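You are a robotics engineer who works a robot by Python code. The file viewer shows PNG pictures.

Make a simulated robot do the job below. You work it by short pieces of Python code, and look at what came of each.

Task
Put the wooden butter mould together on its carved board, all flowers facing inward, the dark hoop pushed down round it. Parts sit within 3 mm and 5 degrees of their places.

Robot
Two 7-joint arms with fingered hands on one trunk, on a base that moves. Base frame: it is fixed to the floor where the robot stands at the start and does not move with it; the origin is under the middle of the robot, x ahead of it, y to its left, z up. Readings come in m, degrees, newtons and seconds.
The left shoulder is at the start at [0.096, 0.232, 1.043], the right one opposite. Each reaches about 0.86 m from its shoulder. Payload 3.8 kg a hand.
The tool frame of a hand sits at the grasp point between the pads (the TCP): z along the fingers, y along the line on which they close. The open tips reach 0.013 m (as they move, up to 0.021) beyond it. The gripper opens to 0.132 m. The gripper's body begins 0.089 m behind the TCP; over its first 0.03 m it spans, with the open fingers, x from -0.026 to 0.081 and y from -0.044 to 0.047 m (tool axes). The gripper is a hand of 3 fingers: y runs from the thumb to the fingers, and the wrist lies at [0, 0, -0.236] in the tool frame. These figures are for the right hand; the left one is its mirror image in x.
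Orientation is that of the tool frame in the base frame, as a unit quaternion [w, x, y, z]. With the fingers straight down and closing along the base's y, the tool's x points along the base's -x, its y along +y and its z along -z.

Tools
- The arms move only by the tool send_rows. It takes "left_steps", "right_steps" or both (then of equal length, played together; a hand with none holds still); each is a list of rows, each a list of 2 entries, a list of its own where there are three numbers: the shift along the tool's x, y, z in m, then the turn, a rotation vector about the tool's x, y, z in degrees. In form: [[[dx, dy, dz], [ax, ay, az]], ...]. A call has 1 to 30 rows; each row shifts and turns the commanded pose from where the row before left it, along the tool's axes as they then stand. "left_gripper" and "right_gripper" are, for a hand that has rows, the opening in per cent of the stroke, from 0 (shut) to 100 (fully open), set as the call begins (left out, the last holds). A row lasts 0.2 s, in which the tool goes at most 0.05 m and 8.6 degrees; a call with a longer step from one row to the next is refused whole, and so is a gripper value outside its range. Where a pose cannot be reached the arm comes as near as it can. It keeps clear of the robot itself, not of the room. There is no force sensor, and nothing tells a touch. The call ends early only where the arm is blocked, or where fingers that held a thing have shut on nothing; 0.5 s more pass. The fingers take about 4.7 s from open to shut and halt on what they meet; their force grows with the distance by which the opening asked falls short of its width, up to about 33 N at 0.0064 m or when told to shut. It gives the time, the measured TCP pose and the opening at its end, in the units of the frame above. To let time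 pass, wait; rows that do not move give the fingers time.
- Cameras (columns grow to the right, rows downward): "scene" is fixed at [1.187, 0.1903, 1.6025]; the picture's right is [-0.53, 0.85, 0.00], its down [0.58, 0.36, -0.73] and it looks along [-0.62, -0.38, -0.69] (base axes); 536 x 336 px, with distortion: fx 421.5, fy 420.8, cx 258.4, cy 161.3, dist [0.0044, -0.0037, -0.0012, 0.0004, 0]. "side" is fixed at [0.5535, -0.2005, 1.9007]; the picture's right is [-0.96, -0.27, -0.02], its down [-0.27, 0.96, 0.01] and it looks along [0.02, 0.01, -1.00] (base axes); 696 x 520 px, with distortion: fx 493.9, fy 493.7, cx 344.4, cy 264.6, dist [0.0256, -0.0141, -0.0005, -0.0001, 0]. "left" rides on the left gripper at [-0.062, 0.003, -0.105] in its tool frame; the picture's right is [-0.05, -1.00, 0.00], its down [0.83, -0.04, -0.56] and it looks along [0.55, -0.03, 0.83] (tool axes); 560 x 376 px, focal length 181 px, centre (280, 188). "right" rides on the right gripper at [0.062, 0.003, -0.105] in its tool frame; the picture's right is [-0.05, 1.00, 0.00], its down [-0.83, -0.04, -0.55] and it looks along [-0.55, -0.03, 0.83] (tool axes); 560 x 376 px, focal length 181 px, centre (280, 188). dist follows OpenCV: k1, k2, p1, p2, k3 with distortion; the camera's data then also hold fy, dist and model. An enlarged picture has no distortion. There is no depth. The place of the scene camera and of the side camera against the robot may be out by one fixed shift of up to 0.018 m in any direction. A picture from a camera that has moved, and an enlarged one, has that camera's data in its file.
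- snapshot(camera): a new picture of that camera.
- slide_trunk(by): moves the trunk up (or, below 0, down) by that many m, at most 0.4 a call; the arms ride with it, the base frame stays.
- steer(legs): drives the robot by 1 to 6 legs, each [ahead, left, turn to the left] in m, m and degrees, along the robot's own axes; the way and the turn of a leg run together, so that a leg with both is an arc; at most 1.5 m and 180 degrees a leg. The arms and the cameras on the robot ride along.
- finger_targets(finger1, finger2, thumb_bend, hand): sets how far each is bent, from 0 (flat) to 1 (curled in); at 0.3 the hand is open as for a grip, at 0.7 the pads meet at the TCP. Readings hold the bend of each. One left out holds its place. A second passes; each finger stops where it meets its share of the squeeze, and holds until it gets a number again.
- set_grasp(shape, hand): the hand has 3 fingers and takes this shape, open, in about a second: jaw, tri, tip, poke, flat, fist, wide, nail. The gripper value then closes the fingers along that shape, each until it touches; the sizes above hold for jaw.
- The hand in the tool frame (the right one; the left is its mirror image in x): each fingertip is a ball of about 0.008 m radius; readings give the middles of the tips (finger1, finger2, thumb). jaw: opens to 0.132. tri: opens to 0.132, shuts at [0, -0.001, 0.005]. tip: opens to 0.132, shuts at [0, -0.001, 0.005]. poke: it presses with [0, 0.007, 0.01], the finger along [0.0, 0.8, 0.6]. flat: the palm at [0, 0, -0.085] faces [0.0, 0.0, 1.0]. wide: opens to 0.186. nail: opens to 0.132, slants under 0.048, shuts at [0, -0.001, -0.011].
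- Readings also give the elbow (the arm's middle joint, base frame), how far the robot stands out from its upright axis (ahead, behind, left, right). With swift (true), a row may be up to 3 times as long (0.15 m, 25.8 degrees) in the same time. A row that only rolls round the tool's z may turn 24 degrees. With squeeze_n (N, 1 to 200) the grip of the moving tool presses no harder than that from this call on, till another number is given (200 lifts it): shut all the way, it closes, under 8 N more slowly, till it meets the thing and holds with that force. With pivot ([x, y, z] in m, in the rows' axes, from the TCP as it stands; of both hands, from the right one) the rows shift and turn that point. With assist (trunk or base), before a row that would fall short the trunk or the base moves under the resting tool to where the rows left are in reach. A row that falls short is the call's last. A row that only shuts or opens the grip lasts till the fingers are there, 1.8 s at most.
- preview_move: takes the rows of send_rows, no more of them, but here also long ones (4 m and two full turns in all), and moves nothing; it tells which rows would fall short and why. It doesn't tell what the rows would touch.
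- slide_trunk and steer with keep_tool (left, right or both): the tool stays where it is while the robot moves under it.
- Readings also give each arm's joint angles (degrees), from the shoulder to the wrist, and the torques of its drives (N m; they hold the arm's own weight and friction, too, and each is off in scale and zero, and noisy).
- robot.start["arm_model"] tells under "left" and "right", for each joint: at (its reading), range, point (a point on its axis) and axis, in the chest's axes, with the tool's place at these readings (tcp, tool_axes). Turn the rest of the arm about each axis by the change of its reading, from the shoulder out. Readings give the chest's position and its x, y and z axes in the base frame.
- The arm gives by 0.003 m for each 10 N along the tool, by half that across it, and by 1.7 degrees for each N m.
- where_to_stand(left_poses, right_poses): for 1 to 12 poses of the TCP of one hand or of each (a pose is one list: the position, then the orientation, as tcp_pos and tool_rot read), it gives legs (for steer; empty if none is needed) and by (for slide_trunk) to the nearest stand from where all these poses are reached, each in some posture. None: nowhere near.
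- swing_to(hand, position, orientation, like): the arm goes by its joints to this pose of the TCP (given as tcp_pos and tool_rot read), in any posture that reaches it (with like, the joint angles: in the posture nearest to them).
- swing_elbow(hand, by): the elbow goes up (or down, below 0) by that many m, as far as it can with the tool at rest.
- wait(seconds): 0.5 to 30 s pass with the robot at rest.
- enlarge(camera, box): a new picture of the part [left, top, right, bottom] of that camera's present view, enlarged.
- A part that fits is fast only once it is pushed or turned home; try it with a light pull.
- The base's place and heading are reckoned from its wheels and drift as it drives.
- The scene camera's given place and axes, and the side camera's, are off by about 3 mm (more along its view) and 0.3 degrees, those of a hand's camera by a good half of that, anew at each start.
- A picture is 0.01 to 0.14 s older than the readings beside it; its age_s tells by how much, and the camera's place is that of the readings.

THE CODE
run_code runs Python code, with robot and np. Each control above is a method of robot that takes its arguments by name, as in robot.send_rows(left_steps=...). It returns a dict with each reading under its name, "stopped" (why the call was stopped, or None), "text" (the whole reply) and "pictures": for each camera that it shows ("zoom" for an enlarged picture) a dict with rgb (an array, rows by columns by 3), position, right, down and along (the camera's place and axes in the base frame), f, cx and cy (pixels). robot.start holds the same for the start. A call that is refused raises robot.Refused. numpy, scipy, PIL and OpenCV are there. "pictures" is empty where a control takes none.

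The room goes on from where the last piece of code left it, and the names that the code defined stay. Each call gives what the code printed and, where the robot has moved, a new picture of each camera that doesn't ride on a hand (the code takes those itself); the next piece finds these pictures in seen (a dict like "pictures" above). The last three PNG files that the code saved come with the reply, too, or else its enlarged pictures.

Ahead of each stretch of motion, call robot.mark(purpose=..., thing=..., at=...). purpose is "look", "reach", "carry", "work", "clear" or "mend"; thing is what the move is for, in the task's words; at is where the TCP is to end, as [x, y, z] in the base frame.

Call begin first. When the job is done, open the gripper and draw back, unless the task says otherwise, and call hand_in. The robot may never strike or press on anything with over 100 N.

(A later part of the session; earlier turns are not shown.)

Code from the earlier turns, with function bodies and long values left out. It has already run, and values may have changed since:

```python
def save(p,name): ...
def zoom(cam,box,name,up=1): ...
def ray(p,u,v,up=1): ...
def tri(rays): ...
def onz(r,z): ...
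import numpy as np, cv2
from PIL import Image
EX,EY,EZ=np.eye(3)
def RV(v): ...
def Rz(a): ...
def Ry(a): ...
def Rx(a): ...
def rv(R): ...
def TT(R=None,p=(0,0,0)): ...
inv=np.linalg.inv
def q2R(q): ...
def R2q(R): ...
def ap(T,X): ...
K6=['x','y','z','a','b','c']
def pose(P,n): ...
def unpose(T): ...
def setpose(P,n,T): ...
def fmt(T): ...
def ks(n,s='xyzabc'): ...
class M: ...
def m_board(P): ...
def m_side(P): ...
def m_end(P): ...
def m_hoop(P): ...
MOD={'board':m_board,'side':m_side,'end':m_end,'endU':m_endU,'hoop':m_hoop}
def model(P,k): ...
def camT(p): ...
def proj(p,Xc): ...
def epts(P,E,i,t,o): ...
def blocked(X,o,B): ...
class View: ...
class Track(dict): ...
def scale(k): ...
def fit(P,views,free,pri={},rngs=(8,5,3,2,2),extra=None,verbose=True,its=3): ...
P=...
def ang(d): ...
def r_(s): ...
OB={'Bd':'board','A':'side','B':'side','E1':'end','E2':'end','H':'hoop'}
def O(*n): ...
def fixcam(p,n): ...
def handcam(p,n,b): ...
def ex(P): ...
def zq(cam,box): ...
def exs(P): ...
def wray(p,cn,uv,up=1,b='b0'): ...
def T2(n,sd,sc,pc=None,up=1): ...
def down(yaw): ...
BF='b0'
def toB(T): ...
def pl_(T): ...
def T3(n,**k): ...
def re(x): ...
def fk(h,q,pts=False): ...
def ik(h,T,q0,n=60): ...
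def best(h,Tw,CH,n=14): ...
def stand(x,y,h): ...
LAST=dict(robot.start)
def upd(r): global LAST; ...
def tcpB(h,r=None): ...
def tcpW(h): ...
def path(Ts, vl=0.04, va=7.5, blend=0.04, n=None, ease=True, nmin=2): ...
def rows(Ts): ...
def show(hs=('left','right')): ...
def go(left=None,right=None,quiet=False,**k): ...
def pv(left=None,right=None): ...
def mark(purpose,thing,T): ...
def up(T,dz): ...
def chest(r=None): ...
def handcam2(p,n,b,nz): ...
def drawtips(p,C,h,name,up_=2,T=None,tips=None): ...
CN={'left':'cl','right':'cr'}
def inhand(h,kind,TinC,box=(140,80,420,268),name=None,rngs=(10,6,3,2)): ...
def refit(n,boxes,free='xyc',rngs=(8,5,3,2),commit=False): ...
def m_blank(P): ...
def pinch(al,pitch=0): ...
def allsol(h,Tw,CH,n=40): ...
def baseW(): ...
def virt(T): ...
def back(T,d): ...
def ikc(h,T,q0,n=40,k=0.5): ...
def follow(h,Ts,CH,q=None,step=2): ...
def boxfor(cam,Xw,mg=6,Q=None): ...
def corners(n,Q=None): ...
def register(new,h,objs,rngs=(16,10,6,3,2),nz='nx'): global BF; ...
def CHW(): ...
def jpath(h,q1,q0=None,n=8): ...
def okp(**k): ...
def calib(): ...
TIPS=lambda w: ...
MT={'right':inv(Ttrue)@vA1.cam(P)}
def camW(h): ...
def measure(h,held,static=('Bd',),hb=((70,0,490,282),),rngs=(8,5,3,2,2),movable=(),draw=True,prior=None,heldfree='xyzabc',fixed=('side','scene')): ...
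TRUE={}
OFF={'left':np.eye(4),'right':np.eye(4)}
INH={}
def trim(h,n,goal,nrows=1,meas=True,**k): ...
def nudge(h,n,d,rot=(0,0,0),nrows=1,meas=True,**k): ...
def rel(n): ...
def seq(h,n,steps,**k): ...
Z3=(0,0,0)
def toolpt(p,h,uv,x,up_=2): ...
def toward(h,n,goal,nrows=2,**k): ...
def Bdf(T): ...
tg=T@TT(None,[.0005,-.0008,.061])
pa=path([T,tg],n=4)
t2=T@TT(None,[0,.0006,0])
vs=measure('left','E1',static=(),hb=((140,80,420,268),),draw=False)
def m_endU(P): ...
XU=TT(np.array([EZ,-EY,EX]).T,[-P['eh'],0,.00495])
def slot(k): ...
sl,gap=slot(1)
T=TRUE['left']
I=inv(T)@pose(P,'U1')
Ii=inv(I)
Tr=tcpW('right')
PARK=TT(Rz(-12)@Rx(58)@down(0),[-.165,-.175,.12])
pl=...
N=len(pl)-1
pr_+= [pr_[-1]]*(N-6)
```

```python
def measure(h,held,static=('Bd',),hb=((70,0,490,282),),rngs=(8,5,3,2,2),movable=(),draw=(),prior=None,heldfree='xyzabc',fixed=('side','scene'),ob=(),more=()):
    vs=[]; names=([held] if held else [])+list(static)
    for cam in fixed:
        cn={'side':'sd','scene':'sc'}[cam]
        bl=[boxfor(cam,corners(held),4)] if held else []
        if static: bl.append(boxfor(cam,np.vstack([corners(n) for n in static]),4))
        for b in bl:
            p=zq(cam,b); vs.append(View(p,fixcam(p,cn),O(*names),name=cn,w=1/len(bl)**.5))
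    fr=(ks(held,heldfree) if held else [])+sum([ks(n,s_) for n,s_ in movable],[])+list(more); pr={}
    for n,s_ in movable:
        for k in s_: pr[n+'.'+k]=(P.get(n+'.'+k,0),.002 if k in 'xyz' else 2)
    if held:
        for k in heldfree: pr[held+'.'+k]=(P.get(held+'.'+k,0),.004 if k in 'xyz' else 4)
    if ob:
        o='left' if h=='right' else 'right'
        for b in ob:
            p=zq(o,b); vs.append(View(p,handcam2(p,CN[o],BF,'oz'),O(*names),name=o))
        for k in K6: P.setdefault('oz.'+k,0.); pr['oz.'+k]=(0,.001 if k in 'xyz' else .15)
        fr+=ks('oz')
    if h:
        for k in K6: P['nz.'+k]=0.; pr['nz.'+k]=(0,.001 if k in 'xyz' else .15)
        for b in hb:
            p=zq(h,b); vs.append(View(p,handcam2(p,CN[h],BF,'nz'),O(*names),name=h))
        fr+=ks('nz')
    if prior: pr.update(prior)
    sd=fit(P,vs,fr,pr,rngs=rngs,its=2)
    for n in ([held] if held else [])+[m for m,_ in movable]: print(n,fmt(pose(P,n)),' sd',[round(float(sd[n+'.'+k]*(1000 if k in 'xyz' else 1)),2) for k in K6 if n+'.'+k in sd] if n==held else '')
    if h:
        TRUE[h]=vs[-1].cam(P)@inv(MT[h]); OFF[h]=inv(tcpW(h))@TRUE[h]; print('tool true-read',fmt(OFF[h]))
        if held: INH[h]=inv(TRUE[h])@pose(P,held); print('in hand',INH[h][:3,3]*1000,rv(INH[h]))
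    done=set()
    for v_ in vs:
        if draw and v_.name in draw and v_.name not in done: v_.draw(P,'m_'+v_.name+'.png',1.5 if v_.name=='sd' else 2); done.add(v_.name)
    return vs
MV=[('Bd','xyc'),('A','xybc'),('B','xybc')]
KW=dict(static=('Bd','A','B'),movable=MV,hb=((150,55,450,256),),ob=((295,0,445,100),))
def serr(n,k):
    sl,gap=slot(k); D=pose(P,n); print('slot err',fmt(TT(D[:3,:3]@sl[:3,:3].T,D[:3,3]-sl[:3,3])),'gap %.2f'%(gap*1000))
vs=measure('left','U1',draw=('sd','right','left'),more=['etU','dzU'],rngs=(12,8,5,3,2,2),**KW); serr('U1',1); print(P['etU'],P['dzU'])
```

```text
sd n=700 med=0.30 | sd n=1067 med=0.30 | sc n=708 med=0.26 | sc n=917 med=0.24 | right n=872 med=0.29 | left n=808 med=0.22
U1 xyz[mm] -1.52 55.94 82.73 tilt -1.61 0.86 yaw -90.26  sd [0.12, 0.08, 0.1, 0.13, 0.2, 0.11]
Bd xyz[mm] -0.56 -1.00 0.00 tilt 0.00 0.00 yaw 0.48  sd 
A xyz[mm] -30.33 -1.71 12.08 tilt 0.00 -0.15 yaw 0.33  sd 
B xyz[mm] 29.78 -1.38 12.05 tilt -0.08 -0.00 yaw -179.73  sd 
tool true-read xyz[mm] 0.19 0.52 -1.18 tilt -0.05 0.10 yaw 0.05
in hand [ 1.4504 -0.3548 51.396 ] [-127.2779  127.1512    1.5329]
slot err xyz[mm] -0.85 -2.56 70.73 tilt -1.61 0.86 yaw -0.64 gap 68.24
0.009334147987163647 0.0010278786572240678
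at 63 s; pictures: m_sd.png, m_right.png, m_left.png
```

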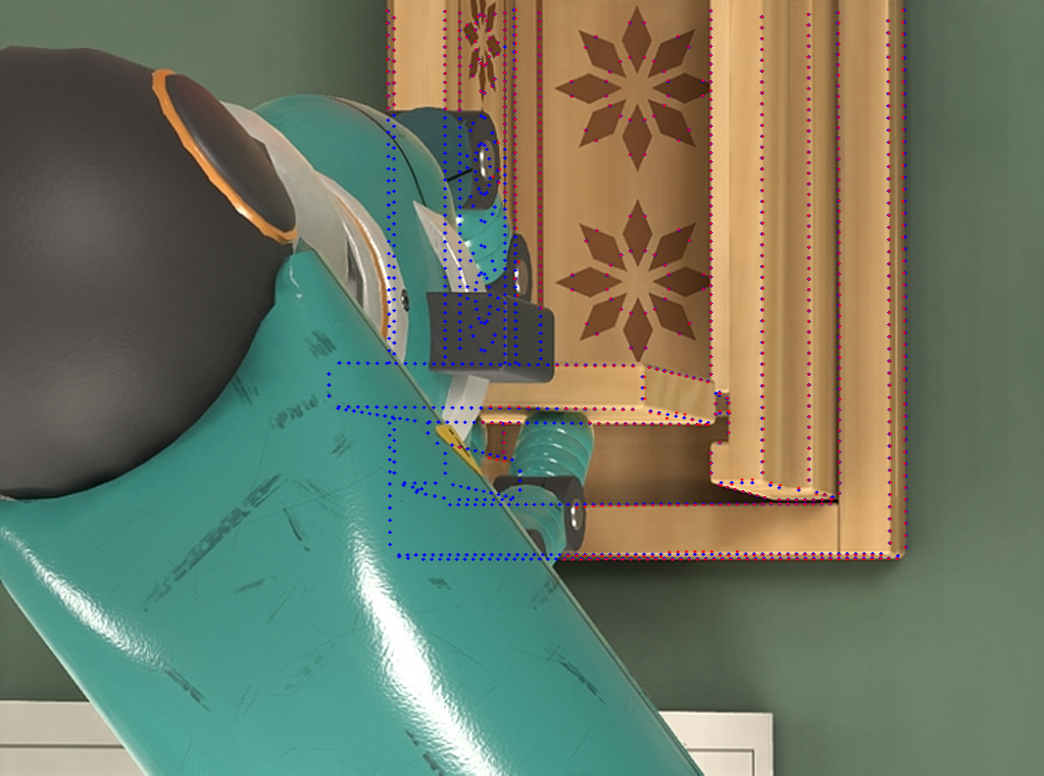

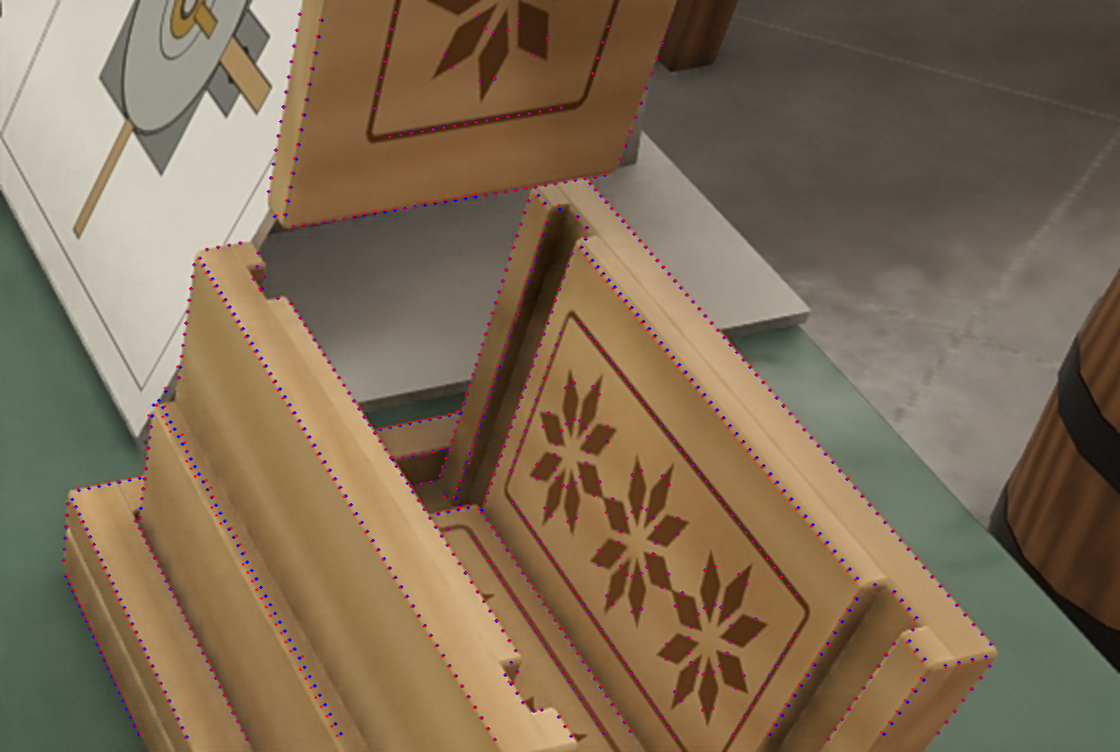

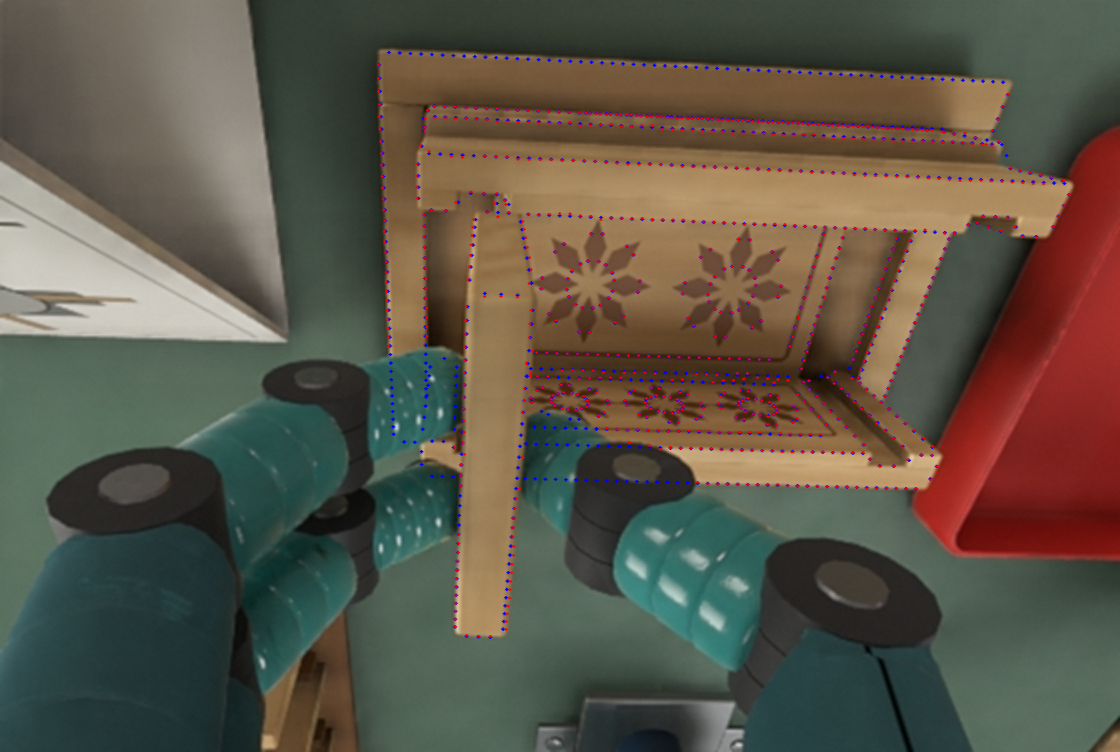

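```python
P['dzU']=.0008; P['etU']=.0094
sl,_=slot(1)
vs=toward('left','U1',up(sl,.0622),**KW); serr('U1',1)
Image.fromarray(vs[-1].p['rgb']).save('a.png'); Image.fromarray(vs[0].p['rgb']).save('b.png')
```

```text
tau [16.61, 4.01, 5.23, -1.82, 0.0, -0.15, 0.19] w 0.0056 t 64.3
sd n=661 med=0.30 | sd n=1041 med=0.31 | sc n=701 med=0.28 | sc n=898 med=0.24 | right n=894 med=0.26 | left n=819 med=0.23
U1 xyz[mm] -0.44 58.15 74.13 tilt -0.36 -0.09 yaw -89.37  sd [0.12, 0.08, 0.08, 0.11, 0.2, 0.11]
Bd xyz[mm] -0.54 -1.03 0.00 tilt 0.00 0.00 yaw 0.48  sd 
A xyz[mm] -30.36 -1.75 12.08 tilt 0.00 -0.13 yaw 0.33  sd 
B xyz[mm] 29.81 -1.40 12.05 tilt -0.08 -0.04 yaw -179.73  sd 
tool true-read xyz[mm] 0.38 0.28 -1.86 tilt 0.00 -0.03 yaw 0.10
in hand [ 1.4761 -0.4798 51.5478] [-127.1543  127.2707    1.6862]
rel U1 xyz[mm] 0.60 59.17 74.13 tilt -0.36 -0.09 yaw -89.85
tool err xyz[mm] 0.11 0.03 0.08 tilt -0.28 -0.16 yaw 0.14
slot err xyz[mm] 0.25 -0.32 62.13 tilt -0.36 -0.09 yaw 0.24 gap 68.24
at 64 s; pictures: scene, side, a.png, b.png
```

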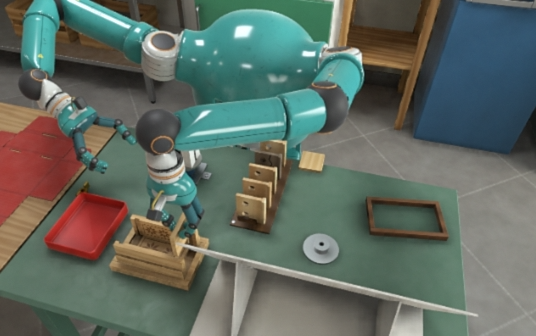

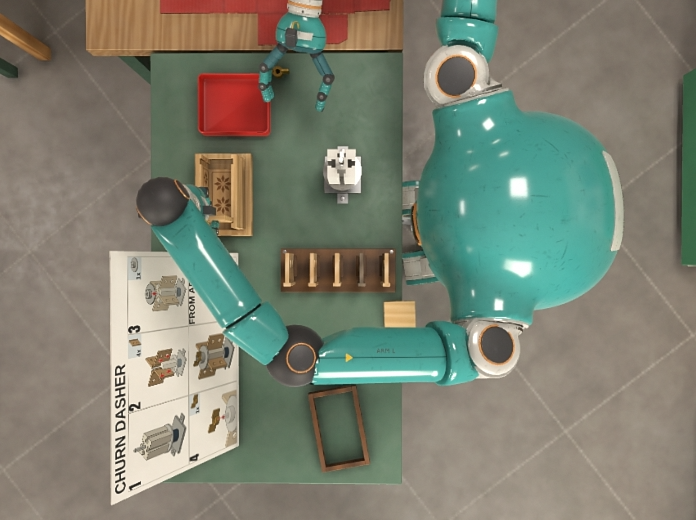

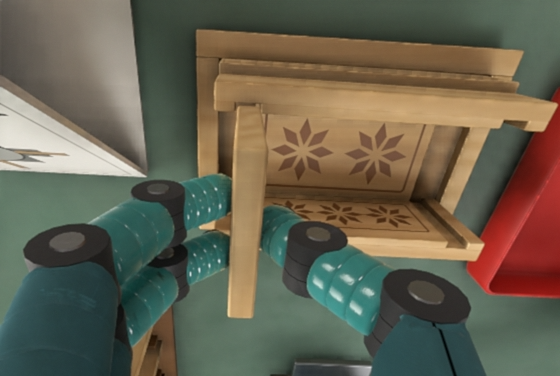

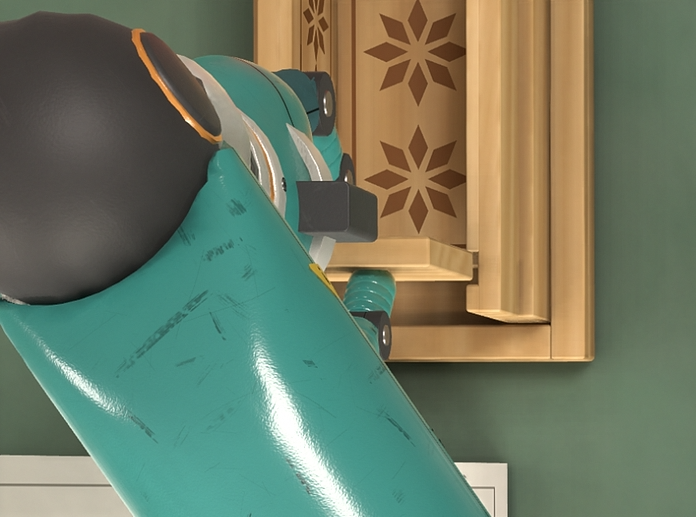

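```python
vs=seq('left','U1',[((-.2,.25,-2.5),Z3),((0,0,-2.8),Z3)],**KW); serr('U1',1)
Image.fromarray(vs[-1].p['rgb']).save('a.png'); Image.fromarray(vs[-2].p['rgb']).save('b.png')
```

```text
tau [16.54, 4.86, 5.21, -1.74, 0.06, -0.09, 0.2] w 0.0056 t 64.9
sd n=650 med=0.30 | sd n=1035 med=0.33 | sc n=689 med=0.26 | sc n=898 med=0.26 | right n=895 med=0.26 | left n=818 med=0.23
U1 xyz[mm] -0.68 59.09 68.14 tilt -0.58 -0.30 yaw -89.48  sd [0.13, 0.08, 0.08, 0.11, 0.2, 0.11]
Bd xyz[mm] -0.53 -1.04 0.00 tilt 0.00 0.00 yaw 0.48  sd 
A xyz[mm] -30.35 -1.75 12.08 tilt 0.00 -0.12 yaw 0.33  sd 
B xyz[mm] 29.81 -1.39 12.05 tilt -0.08 -0.00 yaw -179.76  sd 
tool true-read xyz[mm] 1.93 0.63 -1.26 tilt 0.12 0.01 yaw 0.13
in hand [ 1.4174 -0.6581 51.5278] [-127.0001  126.9757    1.6797]
rel U1 xyz[mm] 0.36 60.13 68.14 tilt -0.58 -0.30 yaw -89.96
tool err xyz[mm] -0.09 0.87 -0.71 tilt -0.00 0.02 yaw -0.05
slot err xyz[mm] -0.04 0.62 56.14 tilt -0.58 -0.30 yaw 0.11 gap 68.29
at 65 s; pictures: scene, side, a.png, b.png
```

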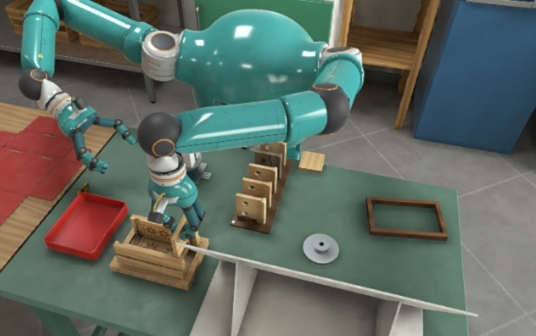

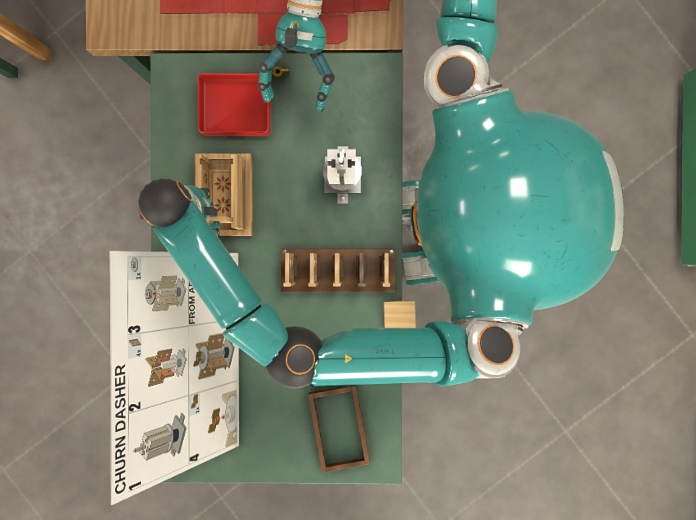

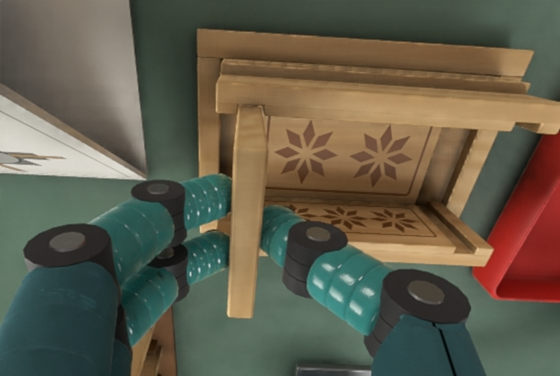

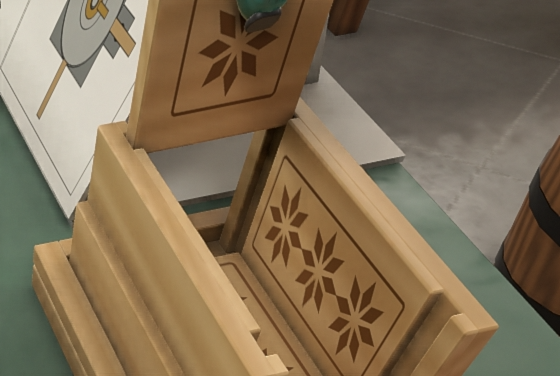

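```python
vs=seq('left','U1',[((0,0,-7),(.15,.1,0)),((0,0,-11),(.15,.1,0)),((0,0,-11),(.1,0,0)),((0,0,-11),Z3),((0,0,-5),Z3)],**KW); serr('U1',1)
Image.fromarray(vs[-1].p['rgb']).save('a.png'); Image.fromarray(vs[-2].p['rgb']).save('b.png')
```

```text
tau [16.83, 4.66, 5.69, -1.8, 0.0, -0.13, 0.19] w 0.0056 t 66.3
sd n=550 med=0.38 | sd n=980 med=0.35 | sc n=555 med=0.39 | sc n=762 med=0.24 | right n=736 med=0.29 | left n=736 med=0.25
U1 xyz[mm] -1.05 58.48 22.30 tilt 0.23 -0.15 yaw -89.33  sd [0.22, 0.11, 0.11, 0.13, 0.26, 0.17]
Bd xyz[mm] -0.57 -1.02 0.00 tilt 0.00 0.00 yaw 0.50  sd 
A xyz[mm] -30.51 -1.66 12.08 tilt 0.00 -0.11 yaw 0.47  sd 
B xyz[mm] 29.76 -1.31 12.05 tilt -0.08 0.03 yaw -179.78  sd 
tool true-read xyz[mm] -0.46 0.60 -1.58 tilt 0.04 0.21 yaw 0.12
in hand [ 1.6043 -0.4381 51.4214] [-126.9968  127.2633    1.3841]
rel U1 xyz[mm] 0.03 59.50 22.30 tilt 0.23 -0.15 yaw -89.83
tool err xyz[mm] -0.23 -0.94 -0.94 tilt 0.13 -0.06 yaw 0.01
slot err xyz[mm] -0.28 -0.06 10.30 tilt 0.23 -0.15 yaw 0.26 gap 68.60
at 66 s; pictures: scene, side, a.png, b.png
```

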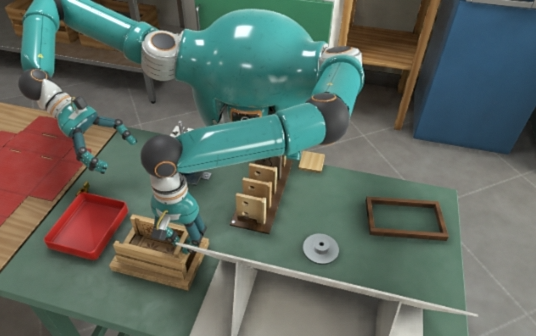

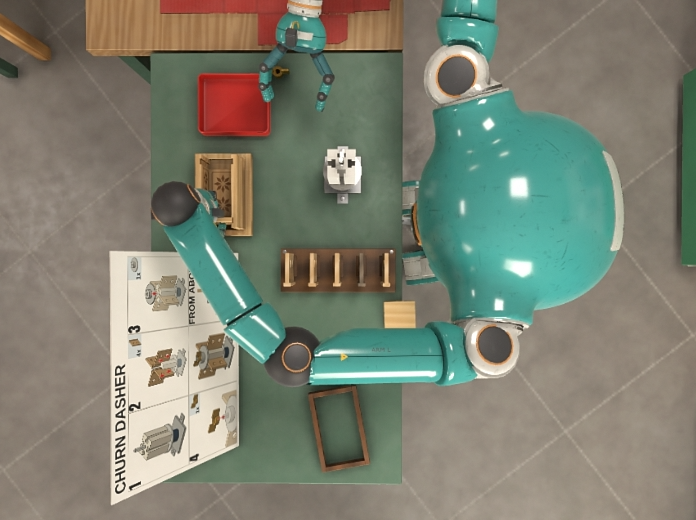

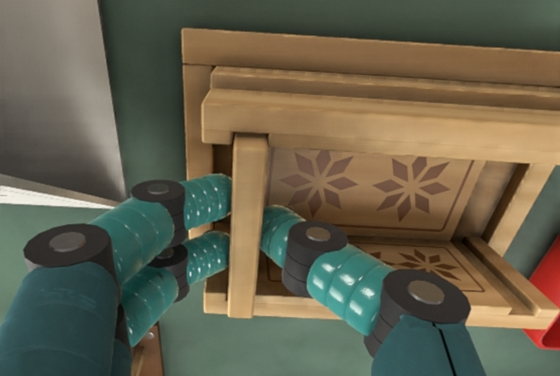

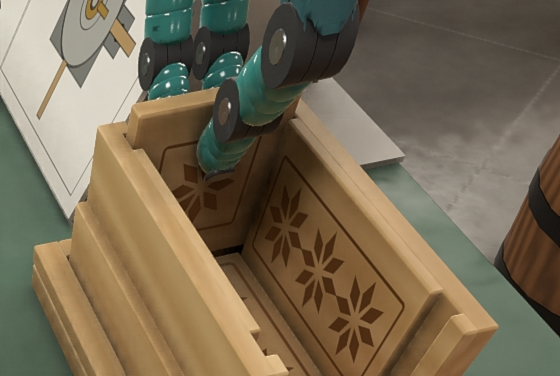

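```python
vs=seq('left','U1',[((.2,.8,-1.5),Z3),((0,0,-3.8),Z3)],**KW); serr('U1',1)
if P['U1.z']<.0186:
    d=(P['U1.z']-.012)*1000+.5
    vs=seq('left','U1',[((0,0,-d*.6),Z3),((0,0,-d*.4),Z3)],**KW); serr('U1',1)
rel('A'); rel('B')
Image.fromarray(vs[-1].p['rgb']).save('a.png'); Image.fromarray(vs[-2].p['rgb']).save('b.png')
```

```text
tau [16.98, 4.88, 5.44, -1.76, 0.0, -0.13, 0.2] w 0.0056 t 67.1
sd n=556 med=0.35 | sd n=981 med=0.33 | sc n=550 med=0.42 | sc n=743 med=0.23 | right n=719 med=0.32 | left n=731 med=0.27
U1 xyz[mm] -0.95 59.31 16.93 tilt 0.19 0.04 yaw -89.20  sd [0.27, 0.12, 0.12, 0.14, 0.32, 0.18]
Bd xyz[mm] -0.57 -1.02 0.00 tilt 0.00 0.00 yaw 0.50  sd 
A xyz[mm] -30.52 -1.35 12.08 tilt 0.00 -0.09 yaw 0.45  sd 
B xyz[mm] 29.77 -0.86 12.05 tilt -0.08 0.02 yaw -179.82  sd 
tool true-read xyz[mm] 0.75 0.93 -0.41 tilt 0.09 0.19 yaw 0.12
in hand [ 1.7532 -0.5213 51.3108] [-126.963   127.5253    1.6042]
rel U1 xyz[mm] 0.14 60.34 16.93 tilt 0.19 0.04 yaw -89.71
tool err xyz[mm] 0.03 0.17 -0.18 tilt -0.05 -0.03 yaw -0.01
slot err xyz[mm] -0.21 0.38 4.93 tilt 0.19 0.04 yaw 0.28 gap 68.58
tau [16.94, 3.81, 5.34, -2.15, 0.11, 0.0, 0.17] w 0.0056 t 67.8
sd n=547 med=0.35 | sd n=974 med=0.34 | sc n=518 med=0.32 | sc n=745 med=0.23 | right n=677 med=0.32 | left n=729 med=0.23
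U1 xyz[mm] -2.17 58.26 11.73 tilt -1.48 0.78 yaw -89.14  sd [0.37, 0.43, 0.14, 0.42, 0.39, 0.2]
Bd xyz[mm] -0.55 -1.06 0.00 tilt 0.00 0.00 yaw 0.52  sd 
A xyz[mm] -30.49 -0.88 12.08 tilt 0.00 -0.08 yaw 0.51  sd 
B xyz[mm] 29.76 -0.43 12.05 tilt -0.08 0.04 yaw -179.83  sd 
tool true-read xyz[mm] 1.20 0.74 -1.98 tilt 0.04 0.18 yaw 0.14
in hand [ 2.7731 -2.261  51.2303] [-126.3734  127.1152    4.3416]
rel U1 xyz[mm] -1.08 59.33 11.73 tilt -1.47 0.79 yaw -89.67
tool err xyz[mm] -0.22 0.65 0.19 tilt 0.05 -0.01 yaw -0.02
slot err xyz[mm] -1.43 -1.11 -0.27 tilt -1.48 0.78 yaw 0.37 gap 68.65
rel A xyz[mm] -29.94 0.45 12.08 tilt -0.00 -0.08 yaw -0.01
rel B xyz[mm] 30.31 0.35 12.05 tilt -0.08 0.04 yaw 179.64
at 68 s; pictures: scene, side, a.png, b.png
```

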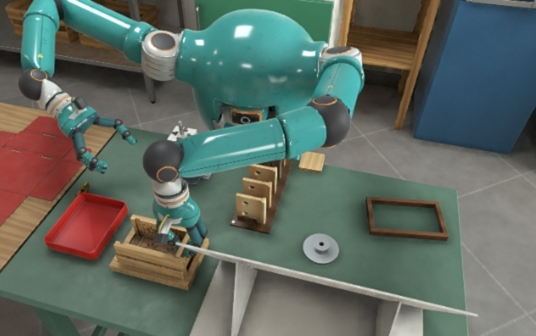

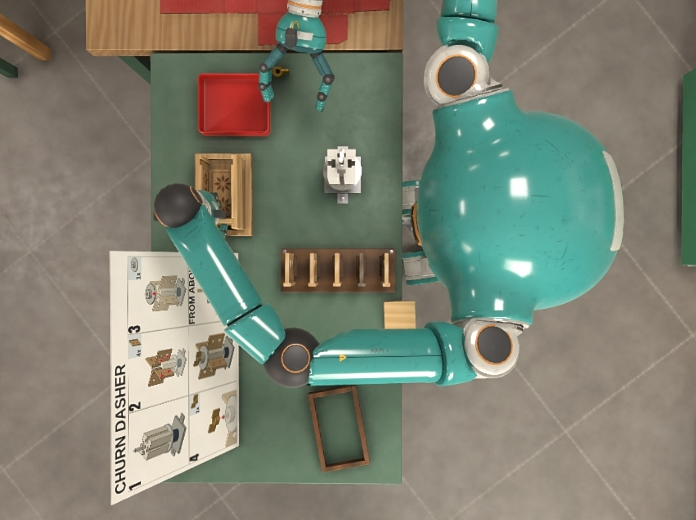

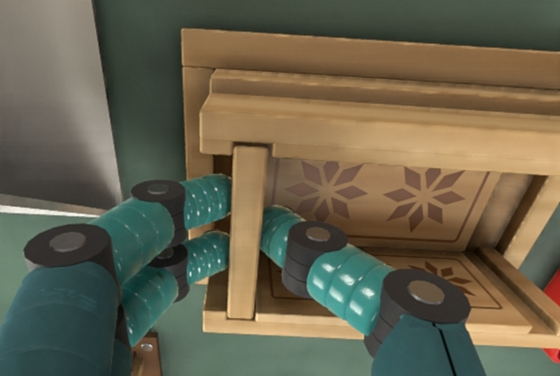

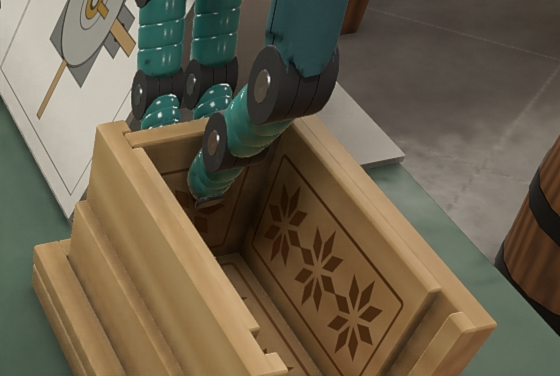

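```python
setpose(P,'U1',TT(None,[0,.0005,0])@slot(1)[0])
T=TRUE['left']; Pn=pinch(20); pre=TT(None,[-.006,0,0])@back(Pn,.05)
def wayto(v1,v2,v3): return [T,up(T,.05),v1,v2,v3,pre]
W1=wayto(TT(Rx(-20)@down(150),[-.09,.13,.16]),TT(Rx(-55)@down(215),[-.22,.27,.16]),TT(Rz(14)@Rx(-84)@down(265),[-.425,.34,.07]))
pa=path(W1,vl=.04,va=8,blend=.04); okp(left=pa); q=follow('left',pa,CHW(),step=2)
allsol('left',pre,CHW()); print(); allsol('left',Pn,CHW())
```

```text
30 every row is in reach
0 [-0.    0.06  0.06] e0.0 [133.  30. -86.  66. -75.  89. -31.] elbow [-0.18  0.29  0.3 ] j6 [-0.    0.06  0.3 ]
2 [-0.    0.06  0.11] e0.0 [137.  31. -84.  64. -72.  94. -31.] elbow [-0.19  0.29  0.32] j6 [-0.    0.06  0.35]
4 [-0.02  0.08  0.13] e0.0 [137.  39. -82.  72. -68.  92. -15.] elbow [-0.2   0.33  0.33] j6 [-0.02  0.1   0.36]
6 [-0.05  0.1   0.14] e0.0 [136.  47. -81.  82. -64.  88.   2.] elbow [-0.21  0.38  0.33] j6 [-0.04  0.14  0.37]
8 [-0.07  0.11  0.15] e0.0 [136.  55. -80.  91. -61.  83.  17.] elbow [-0.23  0.42  0.34] j6 [-0.06  0.18  0.38]
10 [-0.09  0.13  0.16] e0.0 [136.  64. -79. 100. -58.  78.  32.] elbow [-0.25  0.46  0.34] j6 [-0.09  0.22  0.38]
12 [-0.12  0.16  0.16] e0.0 [133.  73. -78. 106. -51.  75.  40.] elbow [-0.29  0.51  0.33] j6 [-0.1   0.27  0.37]
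14 [-0.15  0.19  0.16] e0.0 [129.  84. -78. 112. -44.  71.  46.] elbow [-0.33  0.55  0.32] j6 [-0.13  0.33  0.35]
16 [-0.18  0.22  0.16] e0.0 [125.  95. -78. 117. -36.  67.  50.] elbow [-0.38  0.58  0.31] j6 [-0.16  0.38  0.33]
18 [-0.2   0.25  0.16] e0.0 [121. 106. -80. 122. -28.  63.  52.] elbow [-0.45  0.6   0.3 ] j6 [-0.19  0.43  0.31]
20 [-0.24  0.28  0.15] e0.0 [117. 118. -84. 128. -18.  61.  51.] elbow [-0.51  0.6   0.3 ] j6 [-0.24  0.48  0.28]
22 [-0.29  0.29  0.13] e0.0 [112. 129. -93. 134. -10.  62.  46.] elbow [-0.57  0.59  0.31] j6 [-0.3   0.51  0.23]
24 [-0.34  0.31  0.11] e0.0 [ 97. 138. -99. 137.  -2.  66.  35.] elbow [-0.61  0.57  0.33] j6 [-0.36  0.54  0.17]
26 [-0.39  0.33  0.08] e0.0 [  71.  139. -100.  136.    9.   72.   18.] elbow [-0.59  0.55  0.38] j6 [-0.43  0.56  0.12]
28 [-0.42  0.33  0.04] e0.0 [  59.  129. -110.  133.   15.   75.    4.] elbow [-0.54  0.58  0.35] j6 [-0.49  0.56  0.06]
30 [-0.42  0.32  0.01] e0.0 [  61.  117. -119.  129.   20.   74.   -4.] elbow [-0.52  0.6   0.3 ] j6 [-0.51  0.55  0.  ]
   m 16 [-37.  46.  28. 128. -29.  76.  68.] [-0.77  0.5   0.13]
   m 16 [-36.  44.  29. 128. -30.  77.  69.] [-0.78  0.49  0.12]
   m 16 [-36.  44.  29. 128. -30.  77.  70.] [-0.78  0.49  0.12]
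   m 16 [-28.  32.  35. 128. -38.  86.  83.] [-0.78  0.45  0.06]
   m 14 [  44.  116. -103.  130.   22.   75.   -6.] [-0.51  0.6   0.3 ]
   m 13 [  77.  118. -134.  129.   17.   73.   -1.] [-0.53  0.6   0.3 ]
   m 10 [ -35.  123.  -29.  128. -145.  -82.  162.] [-0.44  0.59  0.29]
   m 7 [  -9.    9.   52.  129.  133. -108.  -73.] [-0.72  0.35 -0.05]

   m 11 [-52.  89.  13. 133.  11.  56.  17.] [-0.61  0.6   0.25]
   m 11 [ -51.  135.  -13.  133. -133.  -82.  152.] [-0.38  0.56  0.28]
   m 11 [-50.  86.  13. 133.   8.  55.  22.] [-0.63  0.6   0.25]
   m 10 [-46.  79.  14. 134.   0.  55.  30.] [-0.66  0.59  0.23]
   m 10 [-44.  74.  14. 134.  -6.  55.  37.] [-0.68  0.58  0.21]
   m 10 [ -34.   49.   21.  134.  149.  -64. -111.] [-0.76  0.51  0.12]
   m 9 [-57.  96.  14. 133.  18.  58.   9.] [-0.58  0.61  0.27]
   m 9 [-30.  39.  25. 135. -38.  70.  78.] [-0.77  0.48  0.08]
at 68 s; pictures: scene, side
```

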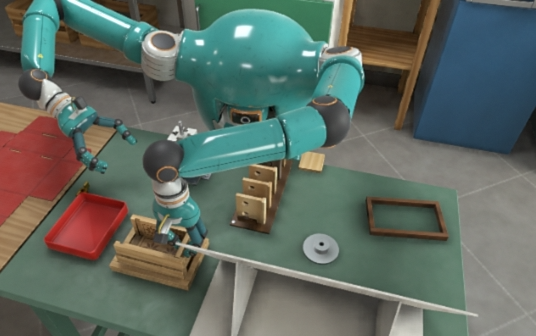

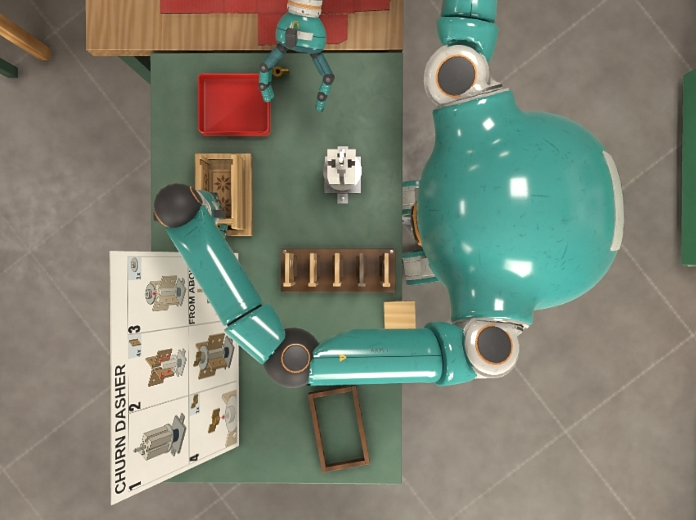

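```python
def handspheres(h,w):
    s_=[]; sg=1 if h=='right' else -1
    def chain(pts,rs):
        for (a,ra),(b,rb) in zip(list(zip(pts,rs))[:-1],list(zip(pts,rs))[1:]):
            for f in np.linspace(0,1,4): s_.append([*(np.array(a)*(1-f)+np.array(b)*f),ra*(1-f)+rb*f])
    for x in(.012,-.012): chain([(x,w/2+.0083,.005),(x,.024+.44*w,-.016),(x,.037+.28*w,-.048),(x,.022,-.09)],[.0083,.0105,.012,.013])
    chain([(0,-w/2-.009,.004),(0,-.018-.44*w,-.019),(0,-.04-.28*w,-.047),(0,-.024,-.09)],[.0083,.0105,.012,.013])
    for y in(-.019,0,.019): s_.append([0,y,-.113,.029])
    s_+=[[sg*.068,.003,-.112,.018],[0,0,-.16,.036],[0,0,-.195,.036],[0,0,-.236,.045]]
    return np.array(s_)
OBS={'table':[-.388,-.31,-.03,.16,.63,0],'rack':[-.355,.124,0,-.14,.2,.087],'rackbase':[-.374,.115,0,-.125,.207,.008],'hub':[-.285,-.075,0,-.229,-.019,.131],'pin':[-.262,-.053,0,-.251,-.042,.169],
 'hoop':[-.32,.41,0,-.185,.595,.016],'plate':[-.417,.225,0,-.348,.288,.01],'tray':[-.101,-.268,0,.056,-.127,.032],'sideA':[-.048,-.076,0,-.030,.075,.072],'sideB':[.03,-.076,0,.047,.075,.072]}
def clearance(h,Ts,w,extra=None,skip=()):
    Sx=handspheres(h,w)
    if extra is not None: Sx=np.vstack([Sx,extra])
    out={}
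    for i,T_ in enumerate(Ts):
        X=ap(T_,Sx[:,:3])
        for n,b in OBS.items():
            if n in skip: continue
            b=np.array(b); d=(np.linalg.norm(np.maximum(0,np.maximum(b[:3]-X,X-b[3:])),axis=1)-Sx[:,3]).min()
            if d<out.get(n,(9,))[0]: out[n]=(d,i)
        a=np.array([-.036,0]); u=np.array([.157,.265]); t=np.clip((X[:,[0,2]]-a)@u/(u@u),0,1); d=(np.sqrt(((X[:,[0,2]]-a-t[:,None]*u)**2).sum(1)+np.maximum(0,np.maximum(.125-X[:,1],X[:,1]-.547))**2)-Sx[:,3]).min()
        if d<out.get('sheet',(9,))[0]: out['sheet']=(d,i)
    print({k:(round(float(d*1000)),i) for k,(d,i) in out.items() if d<.06})
clearance('left',pa,.03); clearance('left',path([pre,Pn],n=5),.03)
Pe=pose(P,'E2f'); print(fmt(Pe)); 
for t in TIPS(.006): print('tip in plate frame',ap(inv(Pe)@Pn,t))
XF=TT(np.array([-EZ,EY,EX]).T,[-P['eh'],0,.0048]); U2=Pe@XF; I2=inv(Pn)@U2; s2,_=slot(-1); tg=s2@inv(I2); print(tg)
W2=[Pn,up(Pn,.03),TT(Rz(12)@Rx(-84)@down(270),[-.39,.30,.11]),TT(Rx(-50)@down(270)@Ry(-12),[-.22,.20,.19]),TT(None,[-.03,.03,.1])@tg,up(tg,.068),up(tg,.022)]
pb=path(W2,vl=.04,va=8); 
okp(left=pa[::2]+[Pn]+pb[2::2]); follow('left',pb,CHW(),q,step=2)
ex2=np.array([[*ap(I2,[0,y,z]),.006] for y in(-.03,0,.03) for z in(.003,.03)])
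clearance('left',pb,.008,ex2,skip=('plate',))
```

```text
{'table': (27, 29), 'rack': (53, 12), 'hoop': (56, 25), 'plate': (29, 29), 'sideA': (11, 0), 'sideB': (12, 0), 'sheet': (14, 0)}
{'table': (4, 5), 'plate': (10, 4)}
xyz[mm] -382.22 256.66 0.00 tilt 0.00 0.00 yaw 92.25
tip in plate frame [0.0202 0.0057 0.0163]
tip in plate frame [0.0132 0.0276 0.0163]
tip in plate frame [ 0.0176  0.0169 -0.0068]
[[ 0.9523  0.0085  0.3049 -0.0182]
 [ 0.0081 -1.      0.0026 -0.061 ]
 [ 0.3049  0.     -0.9524  0.0634]
 [ 0.      0.      0.      1.    ]]
26 every row is in reach
0 [-0.4   0.28  0.  ] e0.0 [  67.  114. -120.  136.   24.   64.   -5.] elbow [-0.51  0.61  0.28] j6 [-0.48  0.5   0.  ]
2 [-0.4   0.29  0.06] e0.0 [  73.  130. -116.  142.   15.   65.   13.] elbow [-0.56  0.58  0.35] j6 [-0.47  0.51  0.07]
4 [-0.37  0.29  0.12] e0.0 [ 70. 142. -88. 144.  15.  67.  37.] elbow [-0.59  0.54  0.4 ] j6 [-0.41  0.52  0.16]
6 [-0.31  0.25  0.15] e0.0 [ 83. 132. -66. 141.   5.  57.  75.] elbow [-0.57  0.57  0.36] j6 [-0.31  0.47  0.24]
8 [-0.25  0.22  0.18] e0.0 [ 77. 104. -31. 127. -22.  64. 122.] elbow [-0.44  0.6   0.28] j6 [-0.21  0.41  0.31]
10 [-0.2   0.17  0.19] e0.0 [101.  79. -39. 118. -47.  76. 149.] elbow [-0.32  0.55  0.24] j6 [-0.16  0.33  0.36]
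12 [-0.15  0.11  0.18] e0.0 [135.  70. -74. 113. -55.  69. 156.] elbow [-0.27  0.49  0.34] j6 [-0.15  0.22  0.38]
14 [-0.1   0.04  0.17] e0.0 [155.  52. -96. 102. -58.  65. 161.] elbow [-0.26  0.38  0.41] j6 [-0.14  0.11  0.4 ]
16 [-0.06 -0.02  0.16] e0.0 [156.  31. -97.  83. -66.  75. 165.] elbow [-0.24  0.27  0.41] j6 [-0.12 -0.    0.39]
18 [-0.02 -0.06  0.12] e0.0 [ 154.   18. -102.   68.  -66.   73.  161.] elbow [-0.23  0.2   0.38] j6 [-0.09 -0.06  0.35]
20 [-0.02 -0.06  0.09] e0.0 [ 156.   16. -111.   69.  -61.   65.  161.] elbow [-0.23  0.19  0.38] j6 [-0.09 -0.06  0.31]
{'table': (-1, 0), 'rack': (25, 0), 'rackbase': (18, 0), 'sideA': (-6, 19), 'sideB': (-6, 20)}
at 68 s; pictures: scene, side
```

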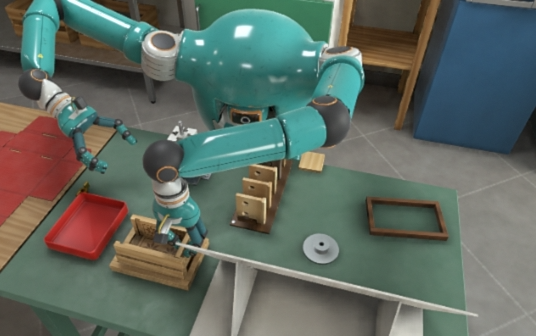

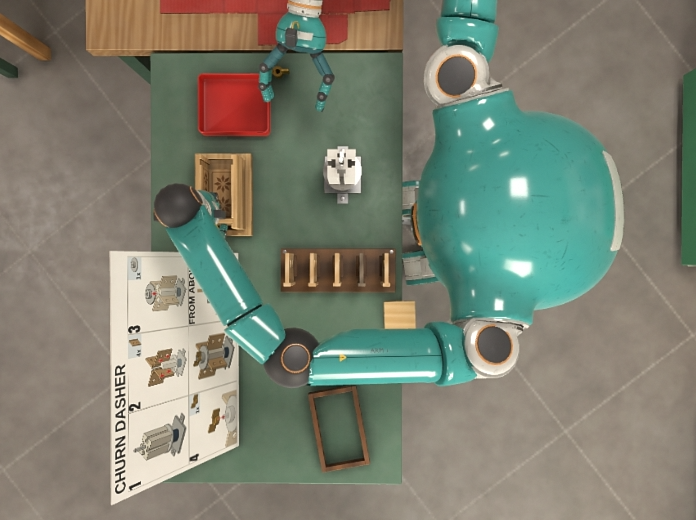

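```python
mark('clear','end plate of the butter mould',up(T,.05))
go(left=[T,T],left_gripper=22,quiet=True); print(LAST['left_width'])
if LAST['left_width']>.022 and okp(left=pa):
    mark('mend','fallen end plate of the butter mould',Pn)
    go(left=pa,left_gripper=26)
    print('err',fmt(inv(pre)@tcpW('left')))
    zoom('left',[140,40,420,228],'a',2); zoom('scene',[275,128,375,190],'b',2); zoom('side',[350,280,480,377],'c',1.5)
```

```text
0.0274
30 every row is in reach
t 75.5 stopped None chest [0.3354, -0.358, 1.031] base [0.2885, -0.3763, 21.3]
left xyz[mm] -423.55 321.78 5.44 tilt -84.34 -31.18 yaw -159.99 w 0.033 bend [0.6, 0.6, 0.6] 
  tips [[-0.0115, 0.0247, 0.0059], [0.0122, 0.0246, 0.0057], [0.0002, -0.0259, 0.0037]] 
  q [77.4, 118.7, -134.1, 129.2, 17.4, 72.9, -1.3] tau [-1.04, 7.46, 0.66, 1.19, 0.05, 0.78, 0.22] elbowW [-0.5315  0.5988  0.3001]
err xyz[mm] -0.16 0.44 2.67 tilt 0.08 0.29 yaw 0.28
a (376, 560, 3) 362.0 280.0 296.0
b (332, 536, 3) 2252.7 -87.9 178.0
c (517, 696, 3) 2635.0 -28.1 -82.3
at 76 s; pictures: scene, side, a.png, b.png, c.png
```

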